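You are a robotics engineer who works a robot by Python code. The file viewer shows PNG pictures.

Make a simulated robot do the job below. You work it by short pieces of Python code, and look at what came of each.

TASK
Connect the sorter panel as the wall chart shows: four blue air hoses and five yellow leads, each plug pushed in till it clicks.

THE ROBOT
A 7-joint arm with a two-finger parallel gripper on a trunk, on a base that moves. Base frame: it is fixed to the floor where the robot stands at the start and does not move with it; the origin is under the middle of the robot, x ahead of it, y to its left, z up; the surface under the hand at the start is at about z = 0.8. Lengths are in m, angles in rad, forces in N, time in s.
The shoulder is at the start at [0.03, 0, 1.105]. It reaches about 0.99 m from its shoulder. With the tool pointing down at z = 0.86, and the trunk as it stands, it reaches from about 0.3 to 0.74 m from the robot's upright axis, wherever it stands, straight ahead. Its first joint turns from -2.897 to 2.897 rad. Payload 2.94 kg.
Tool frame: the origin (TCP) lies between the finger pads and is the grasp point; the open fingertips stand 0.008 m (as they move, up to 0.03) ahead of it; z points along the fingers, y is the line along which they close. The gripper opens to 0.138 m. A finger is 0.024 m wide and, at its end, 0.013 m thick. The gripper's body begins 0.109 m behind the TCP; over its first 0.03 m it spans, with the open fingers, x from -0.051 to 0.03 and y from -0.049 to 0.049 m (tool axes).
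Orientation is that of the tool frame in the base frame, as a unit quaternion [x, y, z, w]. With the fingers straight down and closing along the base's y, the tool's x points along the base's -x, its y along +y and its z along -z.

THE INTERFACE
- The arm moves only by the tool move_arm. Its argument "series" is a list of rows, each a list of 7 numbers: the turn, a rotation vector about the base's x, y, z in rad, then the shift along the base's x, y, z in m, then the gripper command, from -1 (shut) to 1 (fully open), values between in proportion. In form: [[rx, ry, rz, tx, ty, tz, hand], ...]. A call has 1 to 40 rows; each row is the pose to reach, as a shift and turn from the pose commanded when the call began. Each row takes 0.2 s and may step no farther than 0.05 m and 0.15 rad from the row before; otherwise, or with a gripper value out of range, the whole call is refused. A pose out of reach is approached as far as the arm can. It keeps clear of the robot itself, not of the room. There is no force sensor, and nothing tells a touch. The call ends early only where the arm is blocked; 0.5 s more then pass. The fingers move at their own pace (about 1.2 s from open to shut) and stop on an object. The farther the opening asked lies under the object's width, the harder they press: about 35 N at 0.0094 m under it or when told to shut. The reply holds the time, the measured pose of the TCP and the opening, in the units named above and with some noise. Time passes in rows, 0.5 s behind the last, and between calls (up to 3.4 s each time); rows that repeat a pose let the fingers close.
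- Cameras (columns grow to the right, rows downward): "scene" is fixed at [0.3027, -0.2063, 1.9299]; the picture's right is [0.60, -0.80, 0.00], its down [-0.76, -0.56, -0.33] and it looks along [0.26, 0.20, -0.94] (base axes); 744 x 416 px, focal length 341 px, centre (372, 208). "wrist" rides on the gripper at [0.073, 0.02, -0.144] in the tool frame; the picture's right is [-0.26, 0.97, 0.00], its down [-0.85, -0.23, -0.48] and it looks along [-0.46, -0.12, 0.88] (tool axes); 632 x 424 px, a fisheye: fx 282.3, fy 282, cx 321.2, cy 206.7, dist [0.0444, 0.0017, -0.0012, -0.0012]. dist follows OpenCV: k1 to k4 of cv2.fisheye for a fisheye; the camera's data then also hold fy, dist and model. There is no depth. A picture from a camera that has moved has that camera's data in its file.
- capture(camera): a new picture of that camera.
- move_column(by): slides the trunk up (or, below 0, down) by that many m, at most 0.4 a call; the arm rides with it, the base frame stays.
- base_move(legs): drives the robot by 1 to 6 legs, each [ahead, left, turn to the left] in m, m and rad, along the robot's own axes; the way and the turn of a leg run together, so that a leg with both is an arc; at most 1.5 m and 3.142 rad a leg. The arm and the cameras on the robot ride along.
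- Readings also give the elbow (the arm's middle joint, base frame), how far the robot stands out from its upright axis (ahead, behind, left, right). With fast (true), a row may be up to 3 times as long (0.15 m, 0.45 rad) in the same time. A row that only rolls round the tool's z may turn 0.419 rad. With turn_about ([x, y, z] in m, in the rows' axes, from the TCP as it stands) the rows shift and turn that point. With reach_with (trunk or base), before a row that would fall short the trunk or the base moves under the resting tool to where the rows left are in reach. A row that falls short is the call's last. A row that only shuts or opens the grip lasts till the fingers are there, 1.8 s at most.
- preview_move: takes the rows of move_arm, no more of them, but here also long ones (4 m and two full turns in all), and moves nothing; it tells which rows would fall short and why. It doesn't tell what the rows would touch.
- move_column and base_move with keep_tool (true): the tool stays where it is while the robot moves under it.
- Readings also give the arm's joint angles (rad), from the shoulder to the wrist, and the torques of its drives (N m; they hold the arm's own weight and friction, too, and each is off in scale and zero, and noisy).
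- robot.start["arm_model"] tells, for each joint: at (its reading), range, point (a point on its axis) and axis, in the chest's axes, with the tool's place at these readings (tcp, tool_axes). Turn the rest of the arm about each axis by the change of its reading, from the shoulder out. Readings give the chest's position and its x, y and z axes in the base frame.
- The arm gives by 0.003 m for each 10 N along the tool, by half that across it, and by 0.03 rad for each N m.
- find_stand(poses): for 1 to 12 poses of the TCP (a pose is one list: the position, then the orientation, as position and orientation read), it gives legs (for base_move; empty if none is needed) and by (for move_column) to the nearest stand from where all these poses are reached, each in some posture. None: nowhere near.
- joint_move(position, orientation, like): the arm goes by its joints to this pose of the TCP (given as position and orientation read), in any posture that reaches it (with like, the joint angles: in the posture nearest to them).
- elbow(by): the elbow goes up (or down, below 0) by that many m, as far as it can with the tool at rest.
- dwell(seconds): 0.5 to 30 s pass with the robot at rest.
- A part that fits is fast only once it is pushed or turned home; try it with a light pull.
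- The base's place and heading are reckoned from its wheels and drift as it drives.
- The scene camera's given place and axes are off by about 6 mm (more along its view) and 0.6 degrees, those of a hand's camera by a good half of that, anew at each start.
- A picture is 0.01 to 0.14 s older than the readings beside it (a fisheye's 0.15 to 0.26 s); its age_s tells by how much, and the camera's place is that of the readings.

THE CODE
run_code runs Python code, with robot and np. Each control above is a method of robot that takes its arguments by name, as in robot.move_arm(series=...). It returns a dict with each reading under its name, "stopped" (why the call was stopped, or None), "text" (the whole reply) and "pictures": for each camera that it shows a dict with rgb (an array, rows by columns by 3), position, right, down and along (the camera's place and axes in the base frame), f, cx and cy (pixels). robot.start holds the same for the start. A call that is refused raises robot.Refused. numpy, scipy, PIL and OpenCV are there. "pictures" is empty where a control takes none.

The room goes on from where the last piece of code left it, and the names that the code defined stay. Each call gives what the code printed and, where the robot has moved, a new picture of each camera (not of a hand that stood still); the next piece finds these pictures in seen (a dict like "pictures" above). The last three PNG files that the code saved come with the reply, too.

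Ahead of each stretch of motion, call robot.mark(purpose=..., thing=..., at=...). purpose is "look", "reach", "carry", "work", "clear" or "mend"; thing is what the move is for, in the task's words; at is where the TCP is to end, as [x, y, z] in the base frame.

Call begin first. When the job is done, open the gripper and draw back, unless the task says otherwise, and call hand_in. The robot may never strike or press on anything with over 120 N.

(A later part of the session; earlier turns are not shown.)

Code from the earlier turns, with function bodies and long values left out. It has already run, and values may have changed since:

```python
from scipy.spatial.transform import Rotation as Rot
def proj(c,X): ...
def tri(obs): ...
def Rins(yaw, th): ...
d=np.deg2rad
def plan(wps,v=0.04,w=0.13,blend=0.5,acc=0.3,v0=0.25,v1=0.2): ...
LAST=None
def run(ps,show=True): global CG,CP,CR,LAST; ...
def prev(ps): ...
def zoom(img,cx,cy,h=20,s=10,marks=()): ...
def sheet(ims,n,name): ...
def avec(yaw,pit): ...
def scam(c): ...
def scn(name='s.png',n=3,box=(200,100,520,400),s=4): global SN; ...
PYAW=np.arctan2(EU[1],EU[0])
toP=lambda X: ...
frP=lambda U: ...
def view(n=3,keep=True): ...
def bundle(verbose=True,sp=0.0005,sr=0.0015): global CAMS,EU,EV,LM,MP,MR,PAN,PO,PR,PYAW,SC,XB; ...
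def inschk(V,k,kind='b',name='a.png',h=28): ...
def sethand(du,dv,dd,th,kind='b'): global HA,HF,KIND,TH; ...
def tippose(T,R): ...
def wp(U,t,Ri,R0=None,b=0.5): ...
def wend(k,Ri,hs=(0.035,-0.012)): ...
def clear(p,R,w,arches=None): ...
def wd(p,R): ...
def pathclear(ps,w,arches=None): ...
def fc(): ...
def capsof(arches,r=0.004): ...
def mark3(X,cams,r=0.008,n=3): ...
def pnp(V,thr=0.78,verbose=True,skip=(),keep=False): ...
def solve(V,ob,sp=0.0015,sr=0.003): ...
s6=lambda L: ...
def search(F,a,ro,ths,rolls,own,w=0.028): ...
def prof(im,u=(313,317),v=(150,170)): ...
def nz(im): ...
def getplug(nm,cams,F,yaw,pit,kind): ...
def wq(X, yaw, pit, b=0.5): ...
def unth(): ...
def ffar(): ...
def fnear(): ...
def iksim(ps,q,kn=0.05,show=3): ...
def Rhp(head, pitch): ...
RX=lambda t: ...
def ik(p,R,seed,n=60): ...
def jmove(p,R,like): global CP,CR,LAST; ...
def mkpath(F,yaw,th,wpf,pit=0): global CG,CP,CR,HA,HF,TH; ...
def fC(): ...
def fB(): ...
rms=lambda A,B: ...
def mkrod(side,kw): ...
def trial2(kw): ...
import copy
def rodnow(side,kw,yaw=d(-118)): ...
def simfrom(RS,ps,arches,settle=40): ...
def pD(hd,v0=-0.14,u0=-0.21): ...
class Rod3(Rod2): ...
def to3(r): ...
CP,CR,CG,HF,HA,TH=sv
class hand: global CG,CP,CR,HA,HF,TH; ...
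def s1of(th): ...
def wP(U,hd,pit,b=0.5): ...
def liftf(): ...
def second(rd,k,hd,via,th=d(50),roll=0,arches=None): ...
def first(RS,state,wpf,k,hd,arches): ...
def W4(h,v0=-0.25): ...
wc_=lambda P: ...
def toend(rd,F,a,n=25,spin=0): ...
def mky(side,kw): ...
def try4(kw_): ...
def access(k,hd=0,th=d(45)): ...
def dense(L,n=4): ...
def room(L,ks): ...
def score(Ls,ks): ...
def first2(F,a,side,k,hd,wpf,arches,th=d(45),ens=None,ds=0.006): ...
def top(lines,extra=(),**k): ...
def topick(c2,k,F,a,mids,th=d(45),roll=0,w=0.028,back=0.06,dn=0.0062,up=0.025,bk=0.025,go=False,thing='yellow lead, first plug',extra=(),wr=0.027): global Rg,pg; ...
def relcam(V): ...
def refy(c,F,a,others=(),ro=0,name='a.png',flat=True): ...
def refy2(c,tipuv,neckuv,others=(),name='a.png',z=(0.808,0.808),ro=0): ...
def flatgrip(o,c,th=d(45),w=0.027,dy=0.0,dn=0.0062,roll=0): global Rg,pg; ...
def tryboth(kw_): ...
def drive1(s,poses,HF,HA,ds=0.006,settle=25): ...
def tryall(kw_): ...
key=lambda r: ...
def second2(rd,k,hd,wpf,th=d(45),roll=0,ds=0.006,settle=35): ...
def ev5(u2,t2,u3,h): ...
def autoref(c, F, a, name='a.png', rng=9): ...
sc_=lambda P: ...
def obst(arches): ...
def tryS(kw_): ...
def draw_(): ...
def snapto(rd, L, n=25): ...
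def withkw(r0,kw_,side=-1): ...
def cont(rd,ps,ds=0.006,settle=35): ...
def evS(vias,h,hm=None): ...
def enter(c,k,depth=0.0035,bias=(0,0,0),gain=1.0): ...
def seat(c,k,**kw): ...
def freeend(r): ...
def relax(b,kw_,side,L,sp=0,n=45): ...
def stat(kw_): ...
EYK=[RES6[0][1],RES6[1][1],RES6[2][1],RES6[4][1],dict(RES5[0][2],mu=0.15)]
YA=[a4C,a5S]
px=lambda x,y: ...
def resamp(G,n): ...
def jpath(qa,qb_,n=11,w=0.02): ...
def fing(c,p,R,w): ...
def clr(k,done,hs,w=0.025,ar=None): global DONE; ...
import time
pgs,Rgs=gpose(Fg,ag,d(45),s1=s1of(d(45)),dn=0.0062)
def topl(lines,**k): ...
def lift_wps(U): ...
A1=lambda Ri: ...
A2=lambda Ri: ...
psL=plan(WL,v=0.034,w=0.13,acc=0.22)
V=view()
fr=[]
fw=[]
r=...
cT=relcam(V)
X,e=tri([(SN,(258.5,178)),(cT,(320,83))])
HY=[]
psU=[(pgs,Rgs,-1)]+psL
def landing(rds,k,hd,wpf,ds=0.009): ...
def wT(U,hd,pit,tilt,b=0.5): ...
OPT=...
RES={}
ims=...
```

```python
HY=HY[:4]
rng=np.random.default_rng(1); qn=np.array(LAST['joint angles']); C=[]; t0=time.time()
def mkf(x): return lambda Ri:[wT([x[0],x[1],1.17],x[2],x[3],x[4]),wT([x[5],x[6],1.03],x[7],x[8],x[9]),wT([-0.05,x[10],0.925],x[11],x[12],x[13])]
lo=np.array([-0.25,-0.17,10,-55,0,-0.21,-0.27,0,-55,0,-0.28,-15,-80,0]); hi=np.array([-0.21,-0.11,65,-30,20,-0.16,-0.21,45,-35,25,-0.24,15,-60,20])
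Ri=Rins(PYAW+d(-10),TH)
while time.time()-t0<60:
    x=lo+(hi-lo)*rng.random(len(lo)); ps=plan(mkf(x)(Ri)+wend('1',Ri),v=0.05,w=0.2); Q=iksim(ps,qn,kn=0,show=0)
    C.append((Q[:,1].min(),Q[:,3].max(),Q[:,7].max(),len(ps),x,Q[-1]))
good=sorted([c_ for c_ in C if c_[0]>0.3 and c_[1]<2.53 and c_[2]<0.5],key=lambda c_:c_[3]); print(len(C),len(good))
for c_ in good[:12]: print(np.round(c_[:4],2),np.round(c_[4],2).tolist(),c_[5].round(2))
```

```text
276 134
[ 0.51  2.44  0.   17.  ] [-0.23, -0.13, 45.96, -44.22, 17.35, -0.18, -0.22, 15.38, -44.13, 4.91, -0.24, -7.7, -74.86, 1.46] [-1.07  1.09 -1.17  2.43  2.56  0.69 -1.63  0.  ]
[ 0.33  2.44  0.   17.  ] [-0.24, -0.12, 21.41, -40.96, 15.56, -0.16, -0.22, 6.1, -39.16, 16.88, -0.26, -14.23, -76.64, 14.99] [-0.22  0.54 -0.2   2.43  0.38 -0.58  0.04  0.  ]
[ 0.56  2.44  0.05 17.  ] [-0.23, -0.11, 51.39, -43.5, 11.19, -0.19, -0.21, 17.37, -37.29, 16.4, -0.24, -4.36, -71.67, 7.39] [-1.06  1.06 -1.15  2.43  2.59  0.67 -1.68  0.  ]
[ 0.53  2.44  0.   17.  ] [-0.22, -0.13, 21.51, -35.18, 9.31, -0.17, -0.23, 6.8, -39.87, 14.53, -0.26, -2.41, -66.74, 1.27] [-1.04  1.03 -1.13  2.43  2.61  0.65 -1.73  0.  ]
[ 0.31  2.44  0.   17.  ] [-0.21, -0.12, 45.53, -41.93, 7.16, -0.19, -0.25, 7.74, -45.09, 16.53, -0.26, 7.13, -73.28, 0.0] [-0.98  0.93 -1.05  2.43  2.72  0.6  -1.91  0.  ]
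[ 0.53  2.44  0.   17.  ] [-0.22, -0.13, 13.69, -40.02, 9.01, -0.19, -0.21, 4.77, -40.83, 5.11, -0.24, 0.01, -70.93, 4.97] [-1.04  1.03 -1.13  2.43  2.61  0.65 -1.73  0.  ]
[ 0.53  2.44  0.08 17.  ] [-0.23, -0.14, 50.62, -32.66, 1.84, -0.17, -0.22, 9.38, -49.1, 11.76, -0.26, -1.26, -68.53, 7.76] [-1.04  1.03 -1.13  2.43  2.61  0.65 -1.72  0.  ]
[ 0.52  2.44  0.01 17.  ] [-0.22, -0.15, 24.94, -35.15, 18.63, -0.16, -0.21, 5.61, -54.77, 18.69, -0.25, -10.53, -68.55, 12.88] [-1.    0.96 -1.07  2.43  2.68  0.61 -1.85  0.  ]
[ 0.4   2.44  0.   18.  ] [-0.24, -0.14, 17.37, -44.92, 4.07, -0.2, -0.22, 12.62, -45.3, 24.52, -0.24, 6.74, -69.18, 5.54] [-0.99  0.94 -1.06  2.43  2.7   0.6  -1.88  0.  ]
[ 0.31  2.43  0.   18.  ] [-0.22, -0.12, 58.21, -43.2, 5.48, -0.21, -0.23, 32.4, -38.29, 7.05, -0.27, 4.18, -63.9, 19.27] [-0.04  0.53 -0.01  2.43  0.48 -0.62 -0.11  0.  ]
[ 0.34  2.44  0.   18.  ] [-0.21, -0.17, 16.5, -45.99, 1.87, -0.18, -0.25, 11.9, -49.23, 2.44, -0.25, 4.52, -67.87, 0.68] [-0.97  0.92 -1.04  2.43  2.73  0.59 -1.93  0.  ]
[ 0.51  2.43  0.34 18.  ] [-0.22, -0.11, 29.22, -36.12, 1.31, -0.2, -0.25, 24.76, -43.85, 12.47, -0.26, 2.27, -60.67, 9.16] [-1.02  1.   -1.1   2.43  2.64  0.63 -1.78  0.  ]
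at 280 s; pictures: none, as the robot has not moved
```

```python
G=[]; t0=time.time()
for c_ in good:
    ps=plan(mkf(c_[4])(Ri)+wend('1',Ri),v=0.036,w=0.13); Q=iksim(ps,qn,kn=0,show=0); G.append((np.abs(np.diff(Q[:,:7],axis=0)).max(),len(ps),c_[4],Q))
G.sort(key=lambda g:g[0]); print(time.time()-t0)
ims=[]; RES=[]
for g in G[:12]:
    rr,ps=landing(HY,'1',-10,mkf(g[2])); RES.append(rr); print(round(g[0],2),g[1],np.round(g[2],2).tolist(),g[3][-1].round(2),[toP(r.free()[0])[:2].round(2).tolist() for r in rr]); ims.append(topl([r.line() for r in rr])[:260,100:])
sheet(ims,4,'a.png')
```

```text
36.23969793319702
0.45 25 [-0.22, -0.13, 58.23, -51.35, 18.74, -0.17, -0.25, 35.97, -44.94, 19.78, -0.27, 4.68, -78.6, 19.62] [-0.19  0.54 -0.17  2.43  0.4  -0.59  0.02  0.  ] [[-0.17, -0.01], [-0.14, 0.01], [-0.16, -0.03], [-0.15, 0.02]]
0.45 25 [-0.22, -0.15, 57.45, -51.79, 3.11, -0.16, -0.27, 33.97, -53.32, 3.97, -0.26, 9.75, -67.66, 19.93] [-0.16  0.54 -0.14  2.43  0.41 -0.59 -0.01  0.  ] [[-0.18, -0.05], [-0.16, -0.03], [-0.17, -0.07], [-0.16, -0.03]]
0.46 25 [-0.22, -0.15, 58.39, -51.73, 1.49, -0.19, -0.26, 24.75, -46.33, 0.58, -0.27, -10.41, -76.43, 19.73] [-0.29  0.55 -0.28  2.43  0.34 -0.57  0.11  0.  ] [[-0.15, -0.06], [-0.14, -0.04], [-0.14, -0.08], [-0.13, -0.04]]
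0.47 25 [-0.25, -0.14, 21.71, -51.68, 10.12, -0.17, -0.25, 34.59, -44.49, 3.73, -0.24, -2.95, -74.1, 16.94] [-0.24  0.55 -0.22  2.43  0.37 -0.58  0.06  0.  ] [[-0.16, -0.05], [-0.14, -0.03], [-0.15, -0.07], [-0.14, -0.03]]
0.49 26 [-0.25, -0.13, 20.33, -45.19, 4.64, -0.17, -0.25, 43.86, -42.49, 17.34, -0.26, -5.73, -72.09, 18.82] [-0.2   0.54 -0.18  2.43  0.39 -0.59  0.03  0.  ] [[-0.14, -0.03], [-0.13, -0.01], [-0.15, -0.05], [-0.13, -0.01]]
0.49 26 [-0.23, -0.16, 44.75, -39.59, 0.64, -0.17, -0.22, 41.19, -41.59, 17.32, -0.27, -14.28, -78.69, 19.29] [-0.29  0.55 -0.27  2.43  0.34 -0.57  0.11  0.  ] [[-0.16, -0.03], [-0.14, -0.02], [-0.16, -0.06], [-0.14, -0.02]]
0.49 26 [-0.24, -0.14, 62.55, -39.13, 10.14, -0.19, -0.22, 0.35, -35.19, 11.77, -0.25, -0.5, -63.46, 1.97] [-1.06  1.08 -1.16  2.43  2.58  0.68 -1.66  0.  ] [[-0.17, -0.04], [-0.15, -0.01], [-0.16, -0.06], [-0.16, 0.01]]
0.49 25 [-0.23, -0.15, 47.55, -47.56, 7.35, -0.17, -0.23, 7.23, -43.26, 23.32, -0.24, 10.48, -74.36, 19.19] [-0.1   0.53 -0.07  2.43  0.45 -0.61 -0.06  0.  ] [[-0.18, -0.04], [-0.17, -0.01], [-0.17, -0.06], [-0.17, -0.02]]
0.52 26 [-0.24, -0.12, 32.39, -51.3, 0.22, -0.18, -0.26, 43.02, -51.1, 7.9, -0.24, 0.6, -61.56, 15.63] [-0.12  0.54 -0.09  2.43  0.44 -0.6  -0.05  0.  ] [[-0.14, -0.04], [-0.13, -0.02], [-0.14, -0.05], [-0.12, -0.02]]
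0.52 25 [-0.24, -0.16, 30.21, -54.6, 8.77, -0.21, -0.26, 9.79, -48.41, 3.13, -0.26, 5.64, -73.22, 18.54] [-0.17  0.54 -0.15  2.43  0.41 -0.59  0.    0.  ] [[-0.18, -0.07], [-0.17, -0.05], [-0.17, -0.09], [-0.17, -0.05]]
0.53 25 [-0.22, -0.14, 57.84, -50.07, 2.08, -0.19, -0.26, 25.02, -43.53, 3.29, -0.25, 1.7, -71.54, 18.35] [-0.18  0.54 -0.16  2.43  0.4  -0.59  0.01  0.  ] [[-0.17, -0.04], [-0.15, -0.02], [-0.17, -0.06], [-0.16, -0.02]]
0.54 25 [-0.23, -0.14, 12.0, -51.0, 5.46, -0.19, -0.26, 16.39, -49.25, 2.71, -0.24, 3.24, -60.33, 12.07] [-0.02  0.53  0.01  2.43  0.49 -0.63 -0.13  0.  ] [[-0.16, -0.07], [-0.15, -0.05], [-0.15, -0.09], [-0.14, -0.05]]
at 280 s; pictures: a.png
```

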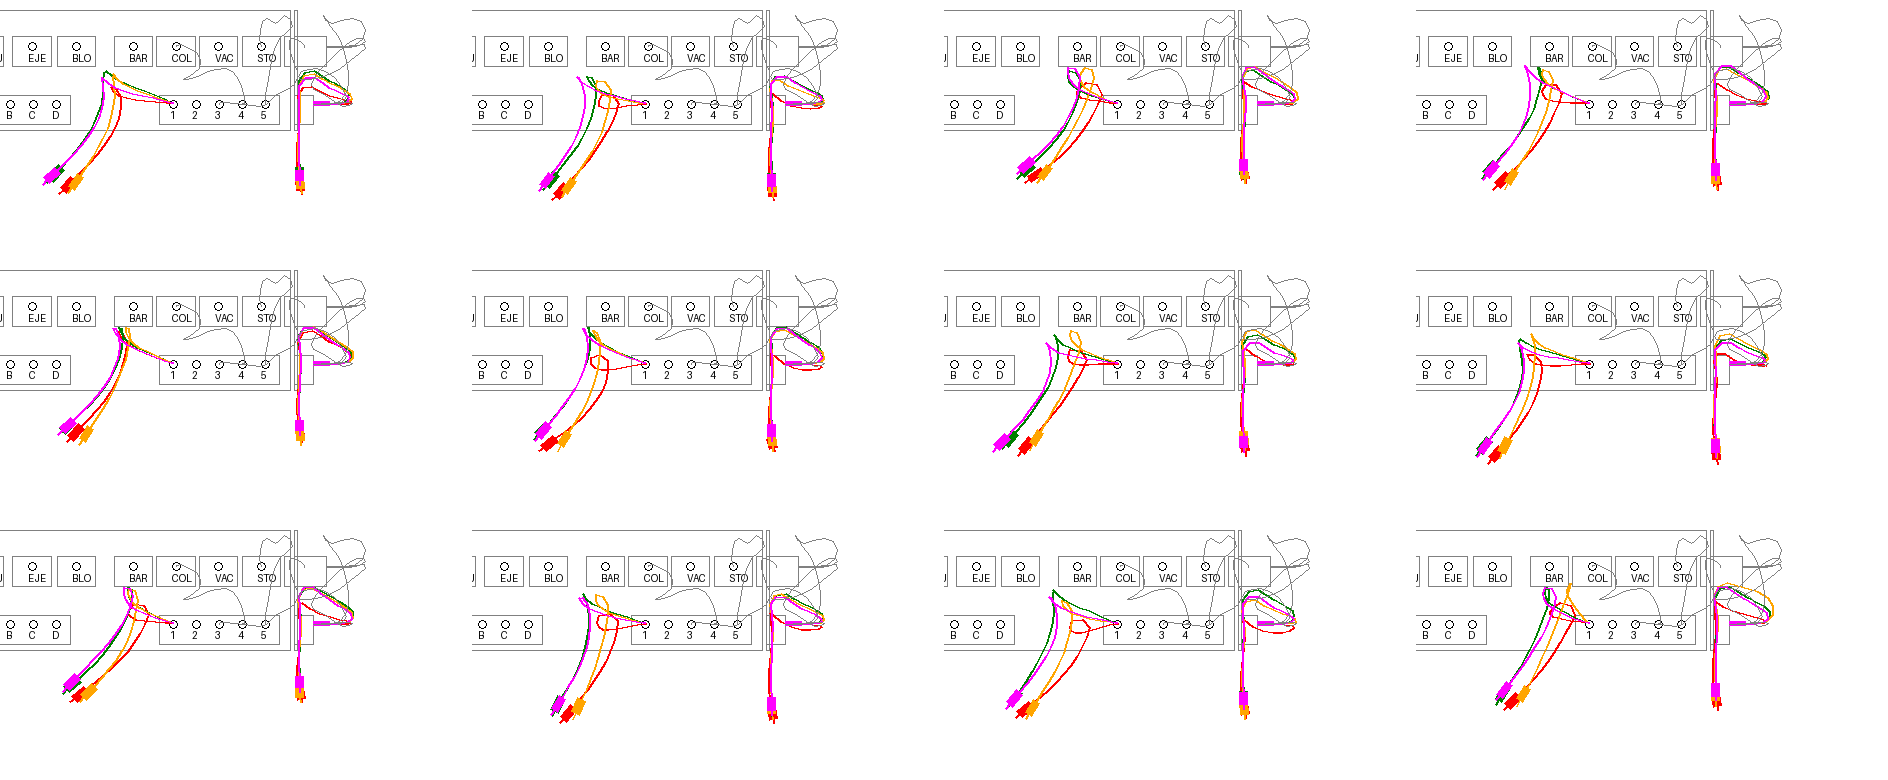

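```python
lo=np.array([-0.26,-0.27,0,-55,0,-0.22,-0.31,0,-55,0,-0.28,-15,-80,5]); hi=np.array([-0.22,-0.22,50,-35,20,-0.17,-0.27,35,-35,25,-0.25,10,-60,22])
G=[]; t0=time.time(); n=0
while time.time()-t0<75:
    x=lo+(hi-lo)*rng.random(len(lo)); ps=plan(mkf(x)(Ri)+wend('1',Ri),v=0.036,w=0.13); Q=iksim(ps,qn,kn=0,show=0); n+=1
    if Q[:,1].min()>0.27 and Q[:,3].max()<2.53 and Q[:,7].max()<0.5: G.append((np.abs(np.diff(Q[:,:7],axis=0)).max(),len(ps),x,Q))
G.sort(key=lambda g:g[0]); print(n,len(G))
ims=[]; RES=[]
for g in G[:8]:
    rr,ps=landing(HY,'1',-10,mkf(g[2])); RES.append(rr); print(round(g[0],2),g[1],g[3][:,1].min().round(2),np.round(g[2],2).tolist(),g[3][-1].round(2),[toP(r.free()[0])[:2].round(2).tolist() for r in rr]); ims.append(topl([r.line() for r in rr])[:260,100:])
while len(ims)%4: ims.append(ims[0]*0)
sheet(ims,4,'a.png')
```

```text
254 185
0.35 28 0.27 [-0.25, -0.26, 10.9, -51.47, 0.56, -0.22, -0.31, 21.95, -53.25, 2.94, -0.27, -0.13, -63.93, 17.5] [-0.31  0.56 -0.3   2.43  0.33 -0.57  0.13  0.  ] [[-0.15, -0.18], [-0.16, -0.15], [-0.15, -0.19], [-0.15, -0.15]]
0.38 28 0.36 [-0.24, -0.25, 19.2, -48.88, 3.68, -0.21, -0.31, 31.67, -36.88, 11.98, -0.25, 5.55, -70.6, 21.04] [-0.26  0.55 -0.24  2.43  0.36 -0.57  0.08  0.  ] [[-0.16, -0.14], [-0.16, -0.11], [-0.17, -0.15], [-0.15, -0.11]]
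0.4 27 0.4 [-0.25, -0.24, 48.11, -50.33, 16.68, -0.2, -0.3, 29.33, -48.84, 9.95, -0.27, -8.19, -79.67, 21.66] [-0.34  0.56 -0.33  2.43  0.31 -0.56  0.16  0.  ] [[-0.18, -0.09], [-0.15, -0.06], [-0.18, -0.11], [-0.15, -0.06]]
0.4 27 0.34 [-0.24, -0.27, 43.12, -53.61, 3.09, -0.17, -0.29, 23.62, -38.58, 16.61, -0.27, -1.43, -72.03, 14.81] [-0.26  0.55 -0.24  2.43  0.36 -0.57  0.08  0.  ] [[-0.17, -0.14], [-0.14, -0.11], [-0.16, -0.15], [-0.14, -0.12]]
0.41 26 0.3 [-0.22, -0.25, 35.38, -52.96, 10.39, -0.19, -0.31, 15.14, -40.05, 1.04, -0.27, 1.74, -77.87, 18.01] [-0.32  0.56 -0.31  2.43  0.32 -0.56  0.14  0.  ] [[-0.17, -0.14], [-0.16, -0.1], [-0.15, -0.15], [-0.15, -0.1]]
0.41 27 0.36 [-0.26, -0.27, 10.56, -53.38, 4.33, -0.18, -0.3, 20.09, -49.87, 21.7, -0.28, -1.22, -69.13, 18.29] [-0.22  0.54 -0.2   2.43  0.38 -0.58  0.04  0.  ] [[-0.16, -0.17], [-0.16, -0.15], [-0.16, -0.19], [-0.15, -0.15]]
0.41 27 0.32 [-0.23, -0.27, 11.22, -46.77, 6.7, -0.22, -0.27, 25.22, -46.54, 7.48, -0.28, 5.71, -74.74, 21.08] [-0.22  0.54 -0.21  2.43  0.38 -0.58  0.05  0.  ] [[-0.16, -0.15], [-0.15, -0.12], [-0.14, -0.17], [-0.14, -0.12]]
0.43 26 0.37 [-0.23, -0.24, 13.34, -42.79, 4.32, -0.19, -0.31, 31.92, -54.59, 11.95, -0.27, -1.34, -70.92, 21.62] [-0.23  0.54 -0.22  2.43  0.37 -0.58  0.05  0.  ] [[-0.15, -0.13], [-0.13, -0.1], [-0.14, -0.15], [-0.13, -0.1]]
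at 280 s; pictures: a.png
```

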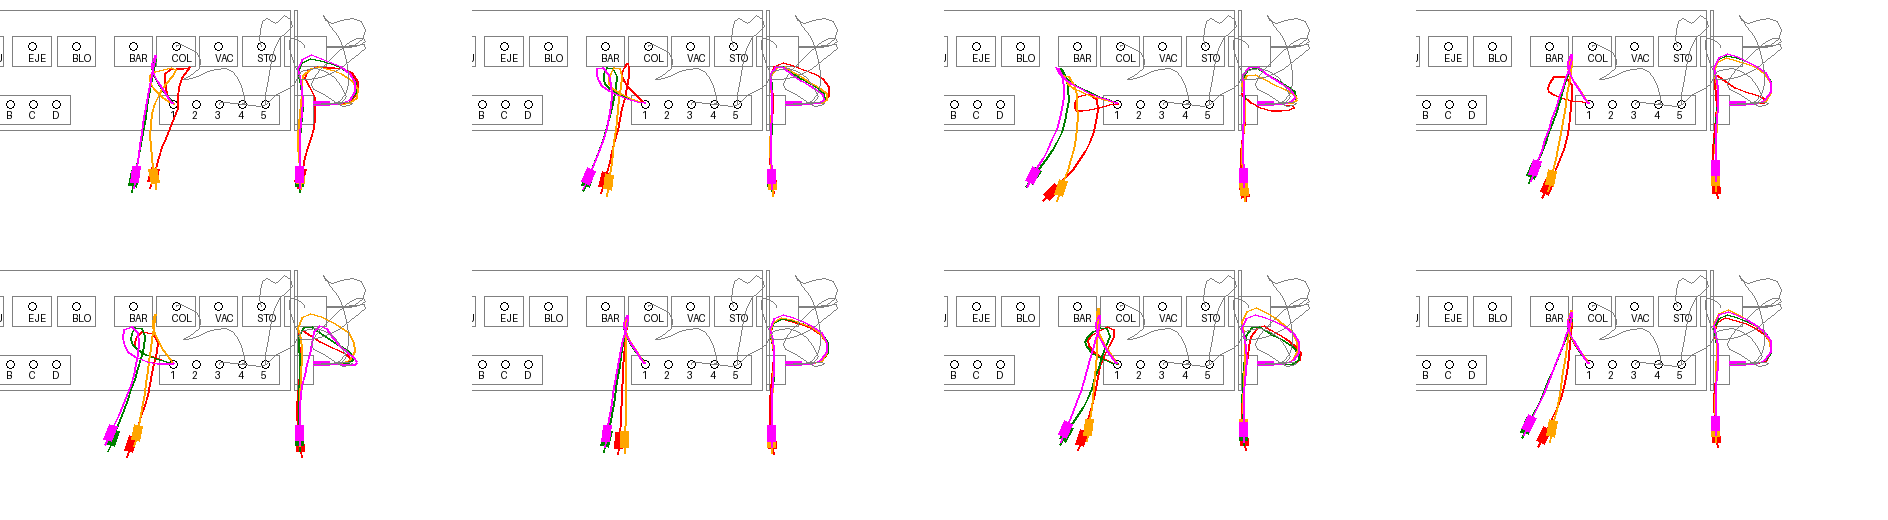

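```python
xa=np.array([-0.25,-0.265,48,-50,15,-0.20,-0.305,30,-48,10,-0.27,-8,-80,21]); xb=xa+[0,-0.02,0,0,0,0,-0.03,0,0,0,-0.04,0,0,0]
RA,psA=landing(HY,'1',-10,mkf(xa)); RB,psB=landing(HY,'2',-15,mkf(xb))
for ps in (psA,psB): Q=iksim(ps,qn,kn=0,show=0); print(Q[:,1].min().round(2),Q[-1].round(2))
def w2(pts):
    def f(Ri):
        U=toP(CP+CR@(HF+0.0125*HA)); return [wp(U+[0,0,0.05],0.1,Ri)]+[wp(p[:3],p[3],Ri) for p in pts]
    return f
T1={'direct':[[-0.05,-0.2,0.93,0.7],[0.08,-0.29,0.93,1]],
    'high':[[-0.05,-0.2,1.0,0.7],[0.1,-0.31,1.0,1]],
    'right':[[-0.1,-0.27,0.93,0.7],[0.02,-0.36,0.96,1],[0.12,-0.34,0.94,1]],
    'over':[[-0.05,-0.22,0.96,0.7],[0.1,-0.33,0.96,1],[0.16,-0.37,0.95,1]]}
T2={'direct':[[-0.08,-0.15,0.9,0.7],[0.06,-0.15,0.91,1]],
    'left':[[-0.1,-0.09,0.88,0.7],[0.04,-0.08,0.91,1]],
    'over':[[-0.08,-0.13,0.9,0.7],[0.08,-0.13,0.92,1],[0.16,-0.13,0.91,1]],
    'high':[[-0.08,-0.15,0.97,0.7],[0.1,-0.14,0.99,1]]}
ims=[]; t0=time.time()
for T,RR,k,hd,ks in ((T1,RA,'VACUUM',15,['2','BARRIER']),(T2,RB,'BARRIER',-10,['1','VACUUM'])):
    for n_,pts in T.items():
        out=[second2(rd,k,hd,w2(pts),ds=0.008,settle=25) for rd in RR]; Ls=[r.line() for r in out]; print(k,n_,score(Ls,ks).round(1),round(time.time()-t0)); ims.append(topl(Ls,u=(-0.12,0.22),v=(-0.42,0.0),s=800)[:280,:480])
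sheet(ims,4,'a.png')
```

```text
0.4 [-0.36  0.56 -0.35  2.43  0.29 -0.56  0.18  0.  ]
0.37 [-0.32  0.57 -0.4   2.43  0.27 -0.55  0.23  0.  ]
VACUUM direct [0.  0.6 0.  0.6] 10
VACUUM high [0. 0. 0. 0.] 19
VACUUM right [0.1 0.  0.  0. ] 28
VACUUM over [0. 0. 0. 0.] 37
BARRIER direct [0. 0. 0. 0.] 45
BARRIER left [0. 0. 0. 0.] 53
BARRIER over [0. 0. 0. 0.] 61
BARRIER high [0.  5.1 2.7 5.4] 68
at 280 s; pictures: a.png
```

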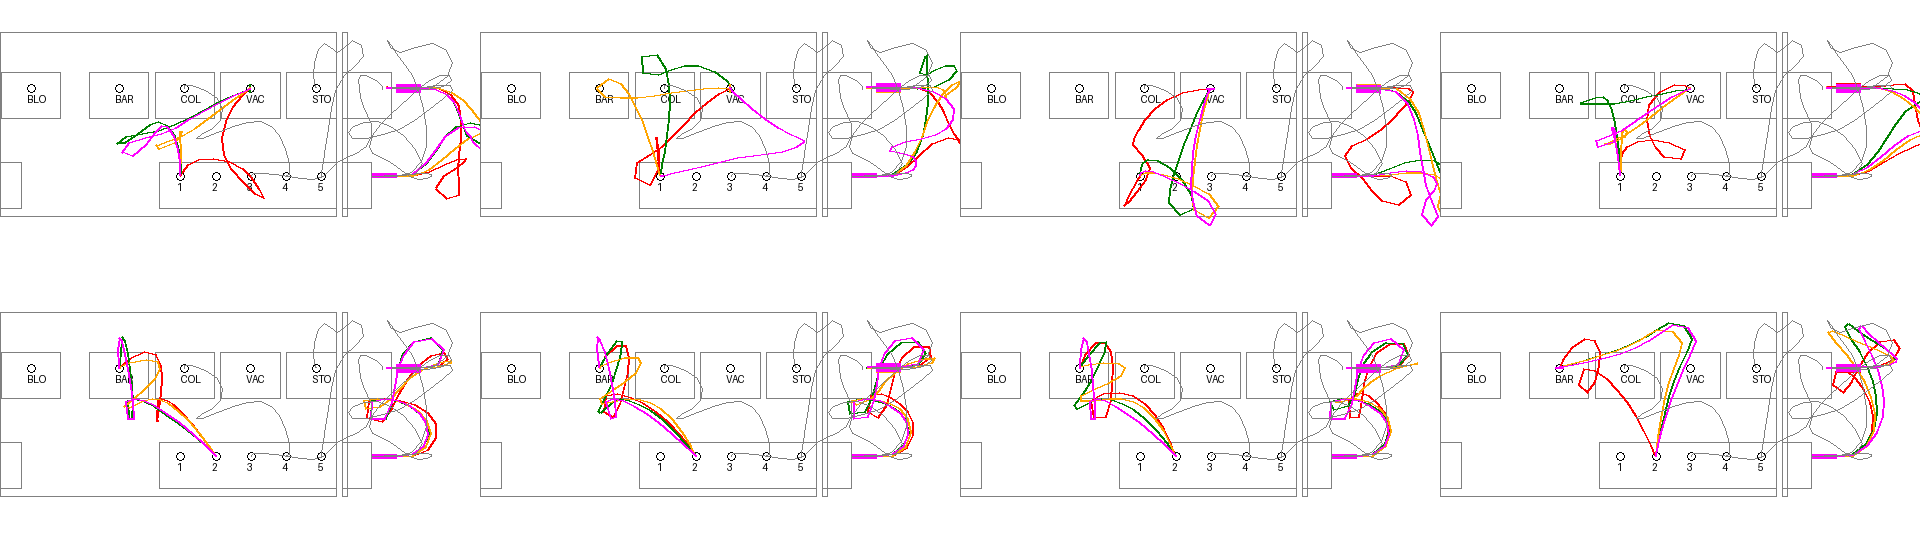

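```python
def selfclear(rd,k,Ri):
    p=tippose(LM[k]+[0,0,-0.0125],Ri); L=rd.line(); return clear(p,Ri,0.016,[L[4:]])[3]
VAR=[(xb,-15),(xb,-5),(np.array([-0.25,-0.27,55,-50,15,-0.20,-0.32,40,-48,12,-0.31,0,-78,22]),-10),
 (np.array([-0.26,-0.26,55,-48,15,-0.21,-0.31,45,-48,18,-0.30,5,-75,22]),-10),
 (np.array([-0.26,-0.25,50,-48,15,-0.21,-0.30,35,-48,18,-0.29,-5,-78,22]),-15),
 (np.array([-0.26,-0.27,60,-48,12,-0.22,-0.32,45,-48,12,-0.29,10,-75,22]),-5)]
ims=[]; RES=[]
for x,hd in VAR:
    rr,ps=landing(HY,'2',hd,mkf(x)); RES.append(rr); Q=iksim(ps,qn,kn=0,show=0); Ri=Rins(PYAW+d(hd),TH)
    print(len(ps),Q[:,1].min().round(2),np.abs(np.diff(Q[:,:7],axis=0)).max().round(2),Q[-1].round(2),[toP(r.free()[0])[:2].round(2).tolist() for r in rr],[float(selfclear(r,'2',Ri)) for r in rr]); ims.append(topl([r.line() for r in rr],u=(-0.25,0.16),v=(-0.4,0.0),s=900)[:,:560])
sheet(ims,3,'a.png')
```

```text
27 0.37 0.32 [-0.32  0.57 -0.4   2.43  0.27 -0.55  0.23  0.  ] [[-0.16, -0.13], [-0.15, -0.09], [-0.17, -0.15], [-0.15, -0.09]] [13.0, 42.1, 40.8, 37.7]
27 0.33 0.46 [-0.11  0.55 -0.3   2.46 -0.04 -0.62  0.23  0.  ] [[-0.17, -0.13], [-0.15, -0.09], [-0.17, -0.15], [-0.15, -0.1]] [2.8, 45.3, 45.7, 41.3]
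27 0.32 0.38 [-0.15  0.55 -0.28  2.45  0.15 -0.6   0.17  0.  ] [[-0.17, -0.11], [-0.14, -0.07], [-0.16, -0.13], [-0.14, -0.07]] [24.9, 43.9, 42.3, 42.3]
28 0.3 0.4 [-0.06  0.54 -0.18  2.45  0.21 -0.6   0.08  0.  ] [[-0.17, -0.08], [-0.14, -0.05], [-0.18, -0.11], [-0.14, -0.05]] [23.4, 43.4, 37.7, 40.1]
27 0.38 0.37 [-0.25  0.56 -0.32  2.43  0.32 -0.56  0.15  0.  ] [[-0.16, -0.08], [-0.13, -0.05], [-0.16, -0.11], [-0.13, -0.05]] [21.5, 41.9, 40.7, 39.4]
27 0.26 0.45 [ 0.08  0.53 -0.09  2.46  0.07 -0.62  0.05  0.  ] [[-0.21, -0.11], [-0.18, -0.08], [-0.2, -0.14], [-0.18, -0.08]] [20.9, 39.5, 36.9, 36.2]
at 280 s; pictures: a.png
```

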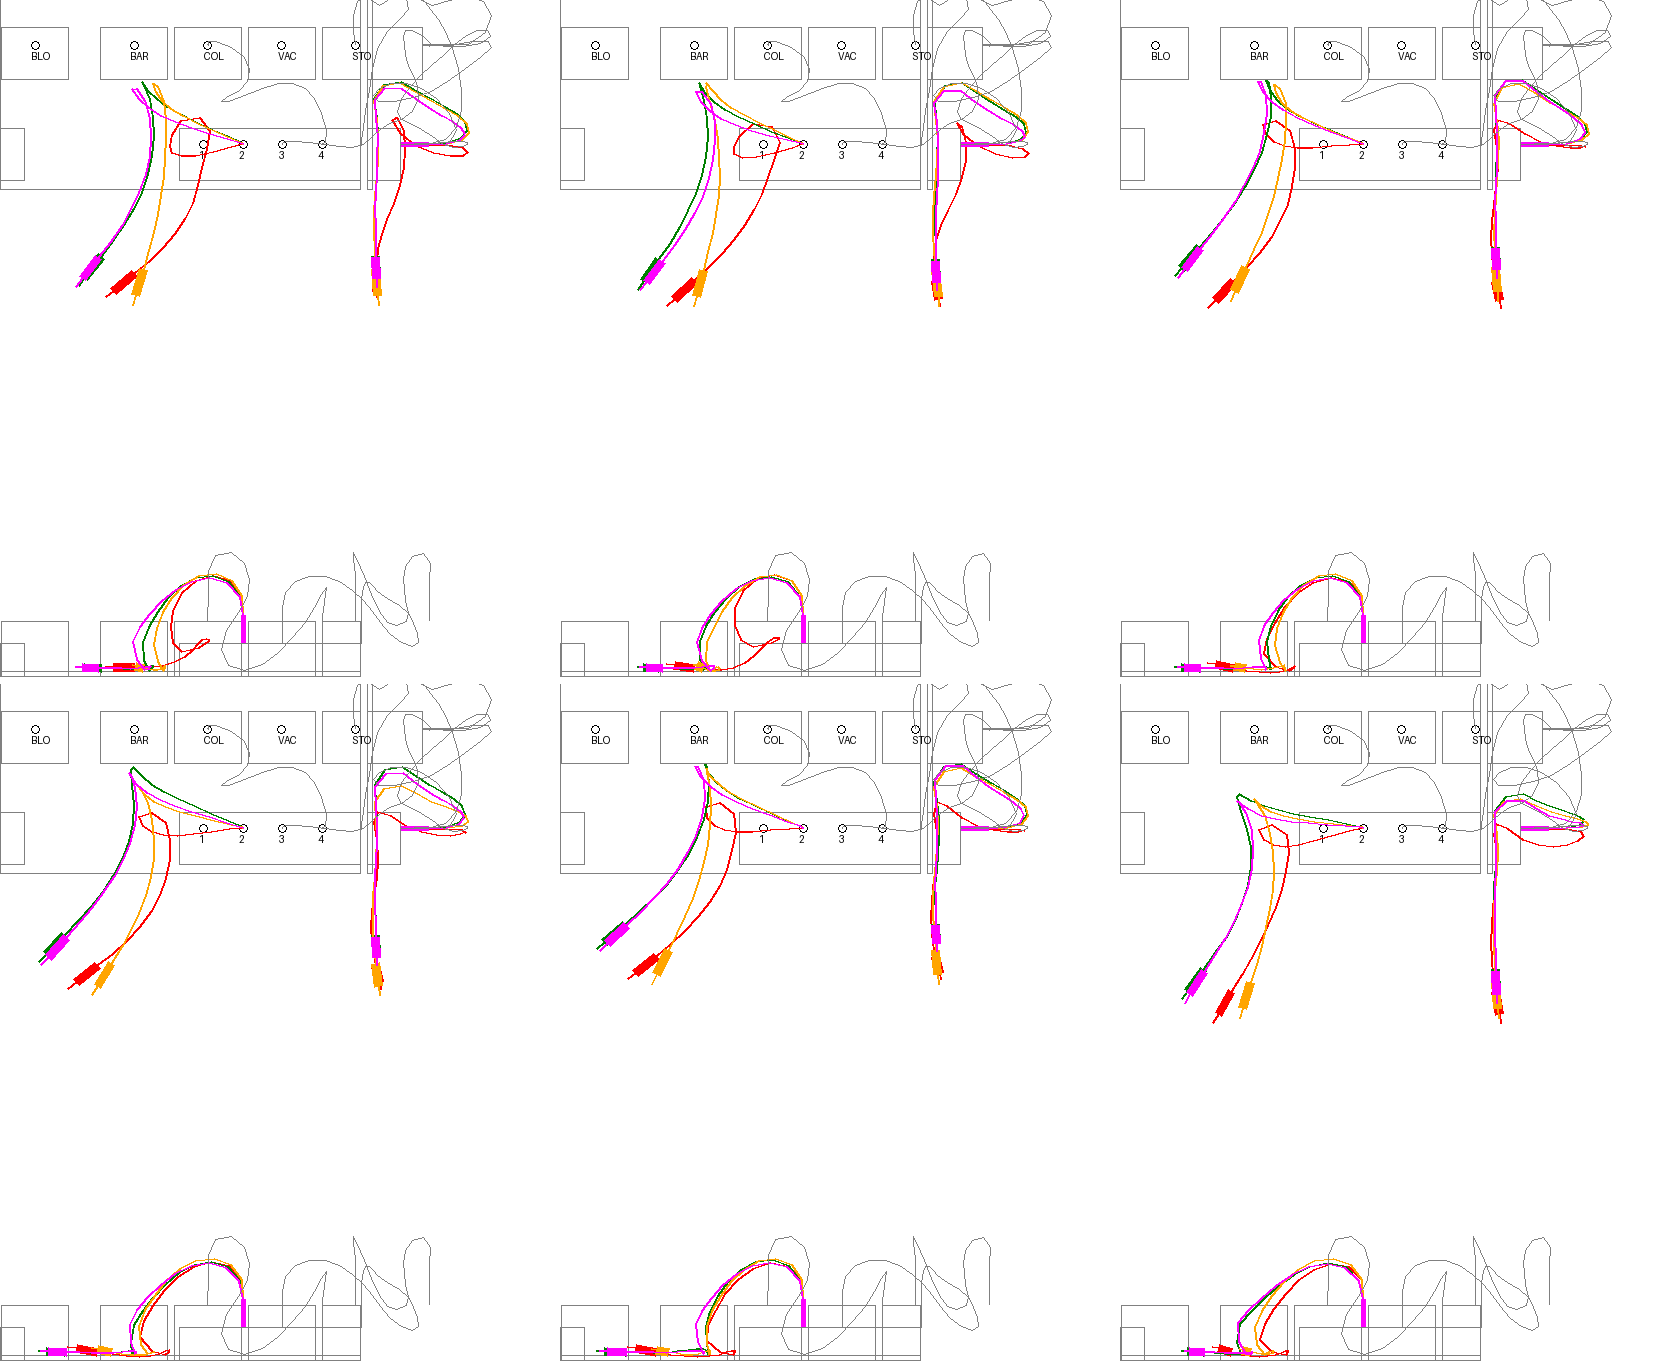

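```python
x=np.array([-0.26,-0.28,58,-48,13,-0.22,-0.32,43,-48,13,-0.29,6,-75,22]); hd=-10; k='2'; Ri=Rins(PYAW+d(hd),TH)
def carry2(wps,k,Ri,h=0.006,v=0.035,**kw):
    top_=tippose(LM[k]+[0,0,0.022],Ri); end=tippose(LM[k]+[0,0,h],Ri)
    ps=plan(wps+[(tippose(LM[k]+[0,0,0.04],Ri),Ri,-1,0.45),(top_,Ri,-1)],v=v,v1=0.3,**kw)
    return ps+[(top_+(end-top_)*t,Ri,-1) for t in (0.5,0.8,1.0)]
ps=carry2(mkf(x)(Ri),k,Ri,v=0.035,acc=0.18,v0=0.18); Q=iksim(ps,qn,kn=0,show=3); pathclear(ps,0.016); print(len(ps),prev(ps),np.abs(np.diff(Q[:,:7],axis=0)).max())
rr,_=landing(HY,k,hd,mkf(x)); print([toP(r.free()[0])[:2].round(2).tolist() for r in rr])
print([toP(h_[-1]).round(2).tolist() for h_ in rr[1].hist])
```

```text
[[-1.64  0.56 -1.6   1.34  0.75  1.6  -0.76  0.  ]
 [-1.77  0.52 -1.73  1.46  0.66  1.6  -0.81  0.  ]
 [-1.96  0.5  -2.01  1.65  0.51  1.62 -0.94  0.  ]
 [-2.03  0.54 -2.25  1.81  0.38  1.62 -1.11  0.  ]
 [-2.    0.56 -2.39  1.96  0.25  1.53 -1.26  0.  ]
 [-1.9   0.48 -2.33  2.15  0.19  1.25 -1.19  0.  ]
 [-1.72  0.37 -2.05  2.29  0.23  0.81 -0.86  0.  ]
 [-1.32  0.37 -1.53  2.36  0.36  0.33 -0.56  0.  ]
 [-0.59  0.3  -0.72  2.42  0.53 -0.16 -0.41  0.  ]
 [-0.15  0.39 -0.28  2.46  0.22 -0.46  0.05  0.  ]
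 [-0.12  0.47 -0.25  2.46  0.2  -0.54  0.09  0.  ]]
[-0.12  0.48 -0.25  2.46  0.19 -0.55  0.1   0.  ]
min clear [finger-box, body-box, plugs, cables] [ 21.  117.7  15.3  18.8] at [31 31 31 30] of 32 max reach 0.6
32 every row is in reach 0.3679147868987198
[[-0.21, -0.12], [-0.18, -0.08], [-0.2, -0.14], [-0.18, -0.08]]
[[-0.17, 0.21, 0.85], [-0.17, 0.19, 0.85], [-0.17, 0.15, 0.84], [-0.18, 0.11, 0.84], [-0.18, 0.08, 0.83], [-0.19, 0.04, 0.83], [-0.2, -0.0, 0.82], [-0.2, -0.04, 0.81], [-0.2, -0.06, 0.81], [-0.2, -0.06, 0.81], [-0.2, -0.06, 0.81], [-0.2, -0.07, 0.81], [-0.2, -0.07, 0.81], [-0.2, -0.07, 0.81], [-0.2, -0.07, 0.81], [-0.2, -0.07, 0.81], [-0.2, -0.07, 0.81], [-0.19, -0.07, 0.81], [-0.19, -0.07, 0.81], [-0.19, -0.08, 0.81], [-0.18, -0.08, 0.81], [-0.18, -0.08, 0.81], [-0.18, -0.08, 0.81], [-0.18, -0.08, 0.81], [-0.18, -0.08, 0.81], [-0.18, -0.08, 0.81], [-0.18, -0.08, 0.81]]
at 284 s; pictures: scene, wrist
```

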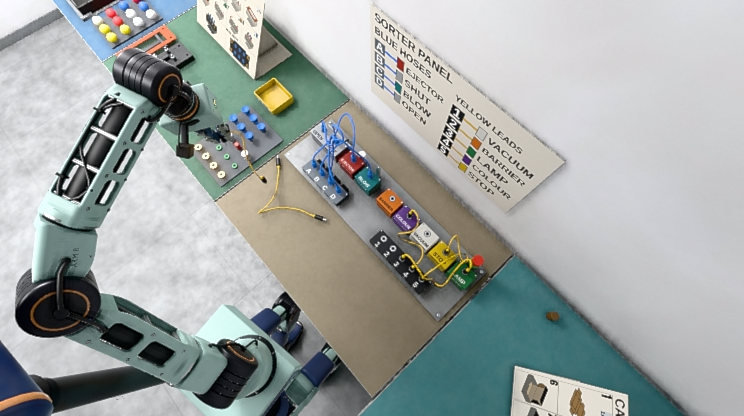

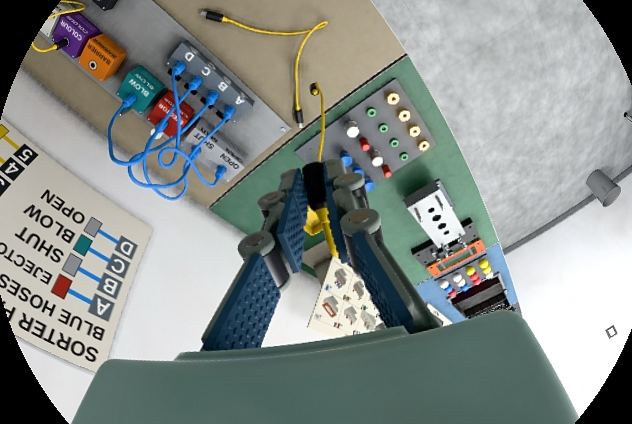

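```python
def mkg(x,z=1.215): return lambda Ri:[wT([x[0],x[1],z],x[2],x[3],x[4]),wT([x[5],x[6],1.03],x[7],x[8],x[9]),wT([-0.05,x[10],0.925],x[11],x[12],x[13])]
ims=[]
XS=[np.array([-0.255,v_,58,-48,13,-0.215,v2,43,-48,15,-0.29,6,-75,22]) for v_,v2 in ((-0.21,-0.31),(-0.24,-0.31),(-0.27,-0.31))]
for x in XS:
    rr,ps=landing(HY,k,hd,mkg(x)); Q=iksim(ps,qn,kn=0,show=0)
    print(Q[:,1].min().round(2),np.abs(np.diff(Q[:,:7],axis=0)).max().round(2),Q[-1].round(2),[toP(r.free()[0])[:2].round(2).tolist() for r in rr],[float(selfclear(r,'2',Ri)) for r in rr]); ims.append(topl([r.line() for r in rr],u=(-0.25,0.16),v=(-0.4,0.0),s=900)[:380,:560])
    print([toP(h_[-1]).round(2).tolist() for h_ in rr[1].hist][:13])
sheet(ims,3,'a.png')
```

```text
0.3 0.42 [-0.06  0.54 -0.18  2.45  0.21 -0.6   0.08  0.  ] [[-0.2, -0.13], [-0.19, -0.12], [-0.2, -0.15], [-0.19, -0.12]] [21.5, 38.9, 34.2, 33.4]
[[-0.17, 0.21, 0.85], [-0.17, 0.19, 0.85], [-0.17, 0.15, 0.85], [-0.18, 0.11, 0.85], [-0.19, 0.07, 0.85], [-0.19, 0.03, 0.84], [-0.2, -0.01, 0.84], [-0.2, -0.05, 0.83], [-0.21, -0.09, 0.82], [-0.21, -0.11, 0.81], [-0.21, -0.11, 0.81], [-0.2, -0.11, 0.81], [-0.2, -0.11, 0.81]]
0.3 0.39 [-0.07  0.54 -0.19  2.45  0.2  -0.6   0.09  0.  ] [[-0.21, -0.15], [-0.19, -0.14], [-0.2, -0.16], [-0.19, -0.14]] [20.8, 37.9, 32.7, 33.2]
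[[-0.17, 0.21, 0.85], [-0.17, 0.19, 0.85], [-0.17, 0.15, 0.85], [-0.18, 0.11, 0.85], [-0.18, 0.07, 0.85], [-0.19, 0.04, 0.84], [-0.2, -0.0, 0.84], [-0.2, -0.04, 0.84], [-0.2, -0.08, 0.83], [-0.21, -0.12, 0.82], [-0.21, -0.13, 0.81], [-0.21, -0.13, 0.81], [-0.2, -0.14, 0.81]]
0.3 0.39 [-0.08  0.54 -0.2   2.45  0.2  -0.6   0.1   0.  ] [[-0.2, -0.17], [-0.19, -0.16], [-0.19, -0.18], [-0.2, -0.16]] [7.9, 37.0, 33.7, 32.2]
[[-0.17, 0.21, 0.85], [-0.17, 0.19, 0.85], [-0.17, 0.15, 0.85], [-0.18, 0.11, 0.85], [-0.18, 0.07, 0.85], [-0.19, 0.03, 0.85], [-0.19, -0.01, 0.84], [-0.2, -0.05, 0.84], [-0.2, -0.09, 0.83], [-0.21, -0.13, 0.82], [-0.21, -0.15, 0.81], [-0.21, -0.15, 0.81], [-0.2, -0.16, 0.81]]
at 284 s; pictures: a.png
```

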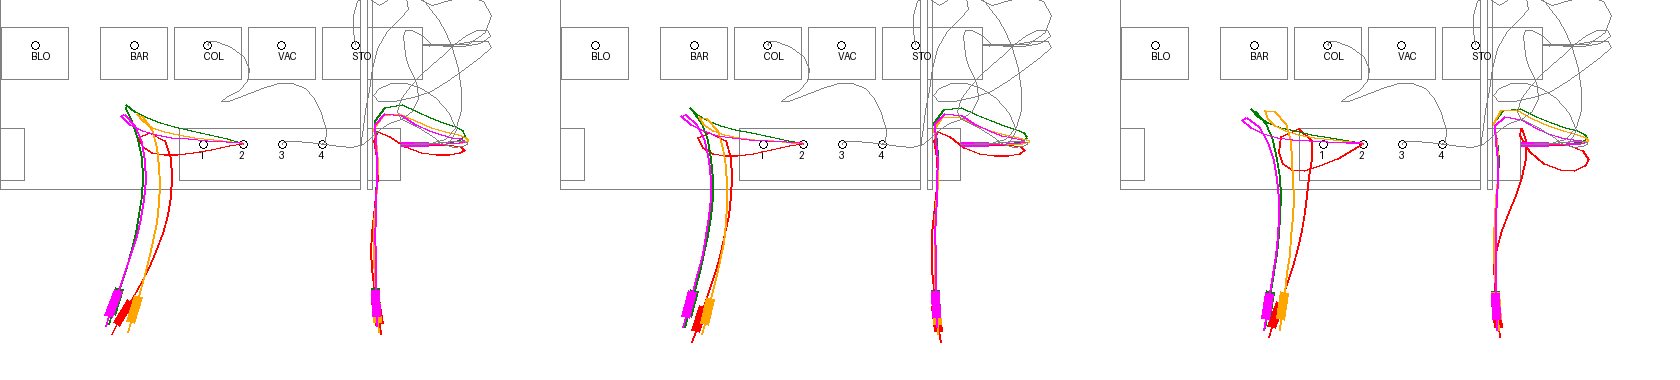

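```python
x=XS[0]+[0,-0.01,0,0,0,0,0,0,0,0,0,0,0,0]
ps=carry2(mkg(x)(Ri),k,Ri,v=0.035,acc=0.18,v0=0.18); Q=iksim(ps,qn,kn=0,show=0); pathclear(ps,0.016); print(len(ps),prev(ps),Q[:,1].min(),Q[-1].round(2))
robot.mark(purpose='carry',thing='yellow lead plug to socket 2',at=ps[-1][0].tolist())
run(ps); V=view(); c=inschk(V,k,'y'); scn(box=(300,170,500,340),s=7,n=2)
```

```text
min clear [finger-box, body-box, plugs, cables] [ 21.  117.7  15.3  18.8] at [31 31 31 30] of 32 max reach 0.6
32 every row is in reach 0.2924161919278175 [-0.08  0.48 -0.21  2.46  0.22 -0.55  0.07  0.  ]
rows 32 t 293.7 stopped None pos [0.5101, -0.1012, 0.8843] err mm [-0.3  0.4 -0.5] rot mrad [-2.4 -2.3  2.7] w 0.0159
   q [0.087, 0.464, -0.03, 2.457, 0.305, -0.572, -0.077] tau [1.22, -12.29, -1.1, -2.41, -0.1, -1.22, 0.21]
pnp ['1', '2', "'1", "'2", "'3", "'4", "'5", "'BARRIER", "'COLOUR", "'VACUUM"] [-0.2 -0.3  2.  -0.4 -1.1  0.9] rms 0.30 sd [0.14 0.1  0.11]
tip-socket mm [0.1 0.  7.5] axis [ 0.003 -0.002 -1.   ] tcp-cmd [0.  0.  0.9]
at 294 s; pictures: scene, wrist, a.png, s.png
```

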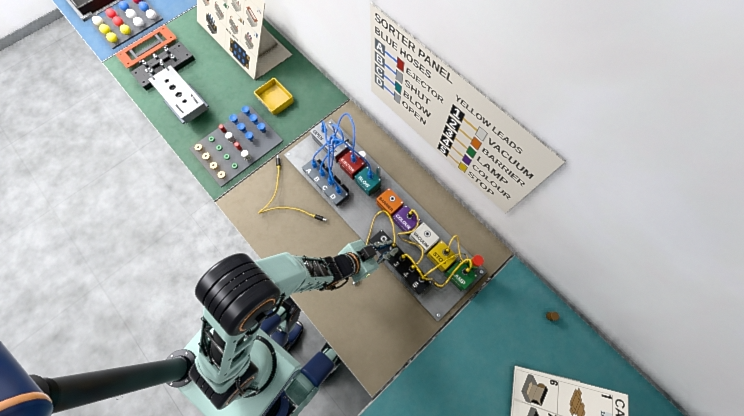

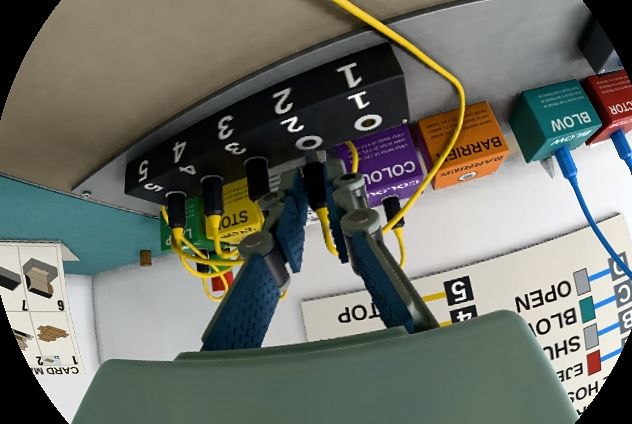

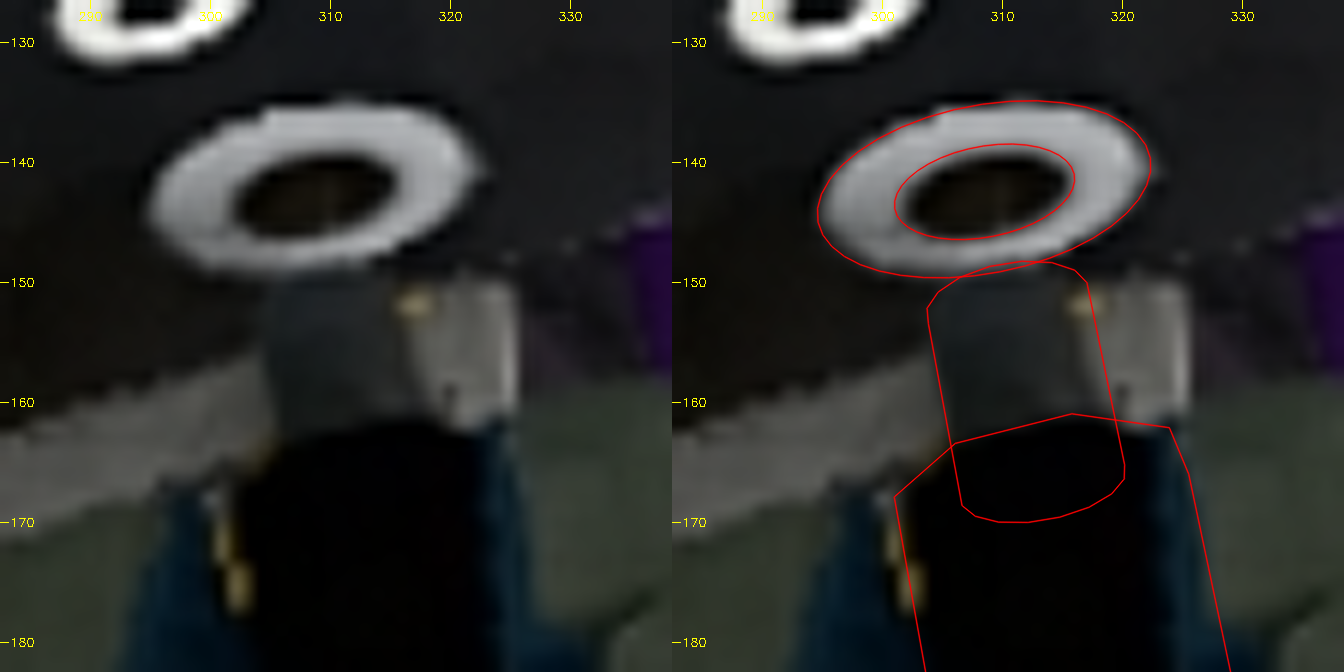

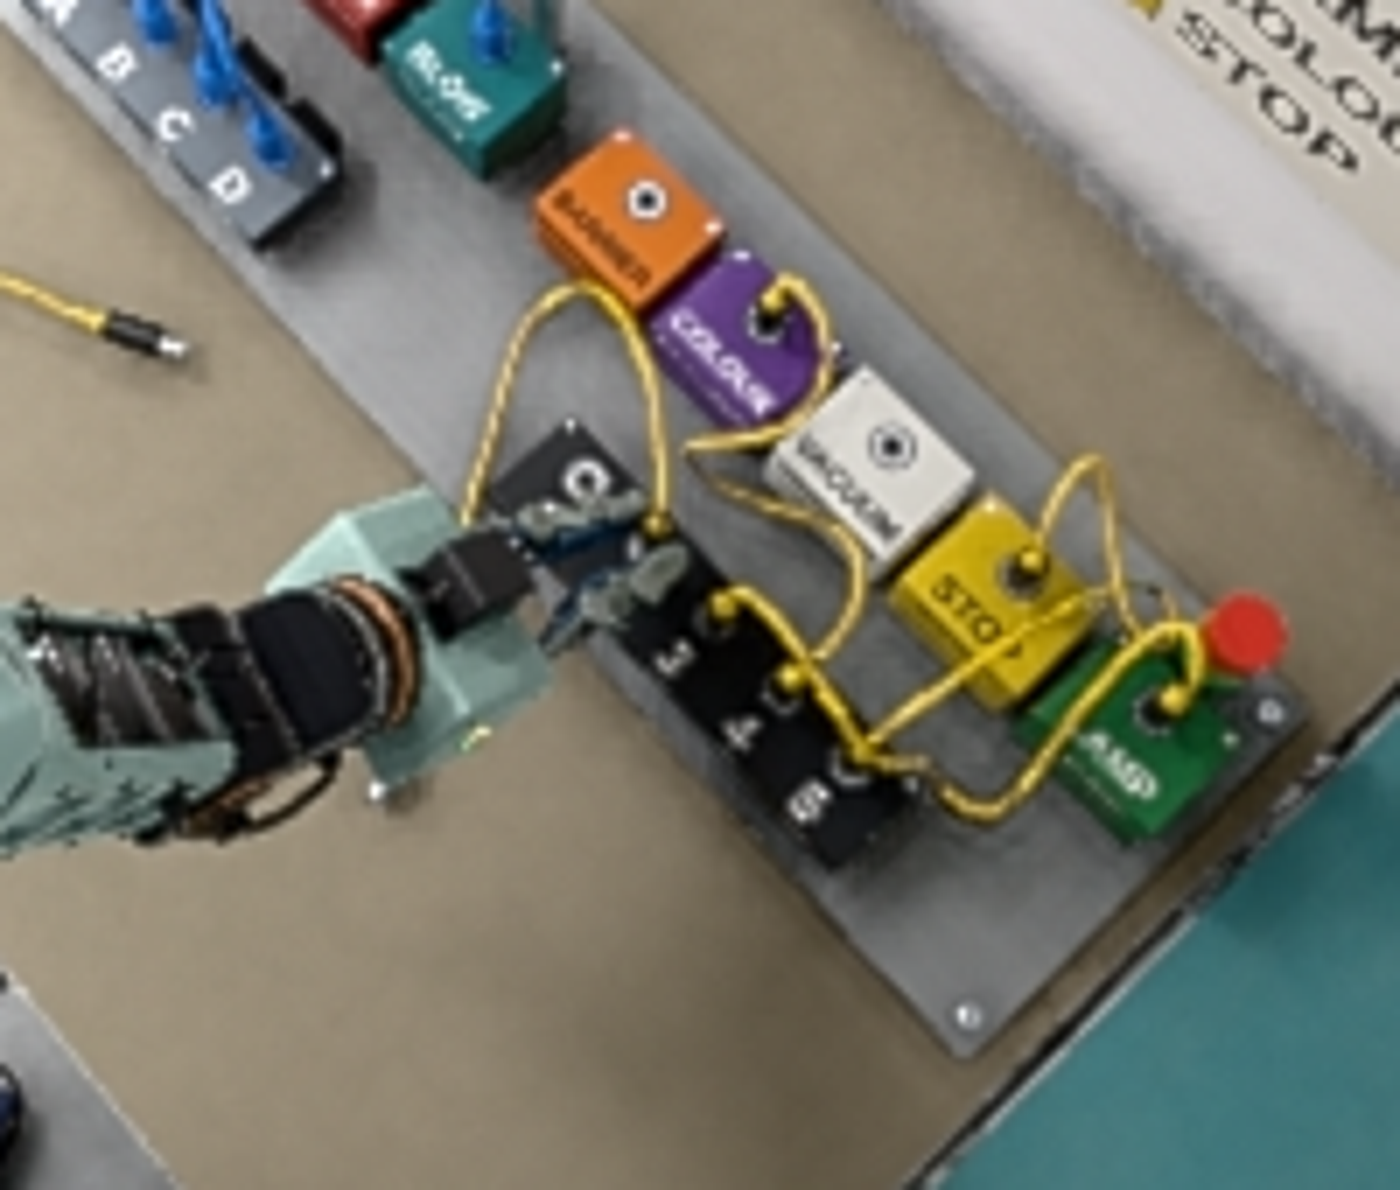

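```python
sethand(-0.3,0.2,-0.0018,d(45),'y'); c2,ok=seat(c,'2'); print(ok); scn(box=(300,190,440,320),s=9,n=3)
```

```text
HF [ 0.0056 -0.0002  0.0382] tip [ 0.0144 -0.0002  0.047 ]
off [ 0.2 -0.1  7.2]
rows 4 t 294.9 stopped None pos [0.5106, -0.1009, 0.8747] err mm [0.4 0.6 0.6] rot mrad [-0.8 -3.4  3.1] w 0.0159
   q [0.091, 0.497, -0.023, 2.456, 0.295, -0.604, -0.063] tau [1.79, -11.12, -1.83, -2.79, 0.17, -0.98, 0.1]
pnp ['1', "'1", "'2", "'3", "'4", "'5", "'BLOW", "'BARRIER", "'COLOUR"] [ 0.2 -0.7  1.7 -0.5  1.1  1.3] rms 0.57 sd [0.12 0.1  0.1 ]
tip-socket mm [-0.7  0.7 -2.6] axis [ 0.005 -0.001 -1.   ] tcp-cmd [-0.8  0.7  1.3]
rows 6 t 296.4 stopped None pos [0.5093, -0.102, 0.8658] err mm [-1.4  0.1 11.8] rot mrad [-10.9 -34.4   3.5] w 0.0154
   q [0.096, 0.55, -0.014, 2.459, 0.278, -0.689, -0.04] tau [1.23, -0.88, -1.24, 1.87, 0.23, 3.29, 0.21]
pressed: face-socket mm [-0.2  0.1  0.7] tcp-cmd [-1.4  0.8 12.1]
rows 3 t 297.3 stopped None pos [0.5109, -0.1018, 0.8686] err mm [ 0.2  0.3 -1.6] rot mrad [1.1 0.8 5.7] w 0.0154
   q [0.094, 0.518, -0.021, 2.449, 0.288, -0.613, -0.056] tau [0.83, -15.63, -2.23, -3.35, 0.16, -2.12, 0.09]
pulled: face-socket mm [ 0.2 -0.1  0.9] tcp-cmd [-0.2  0.3 -3.1]
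True
at 297 s; pictures: scene, wrist, e.png, a.png, s.png
```

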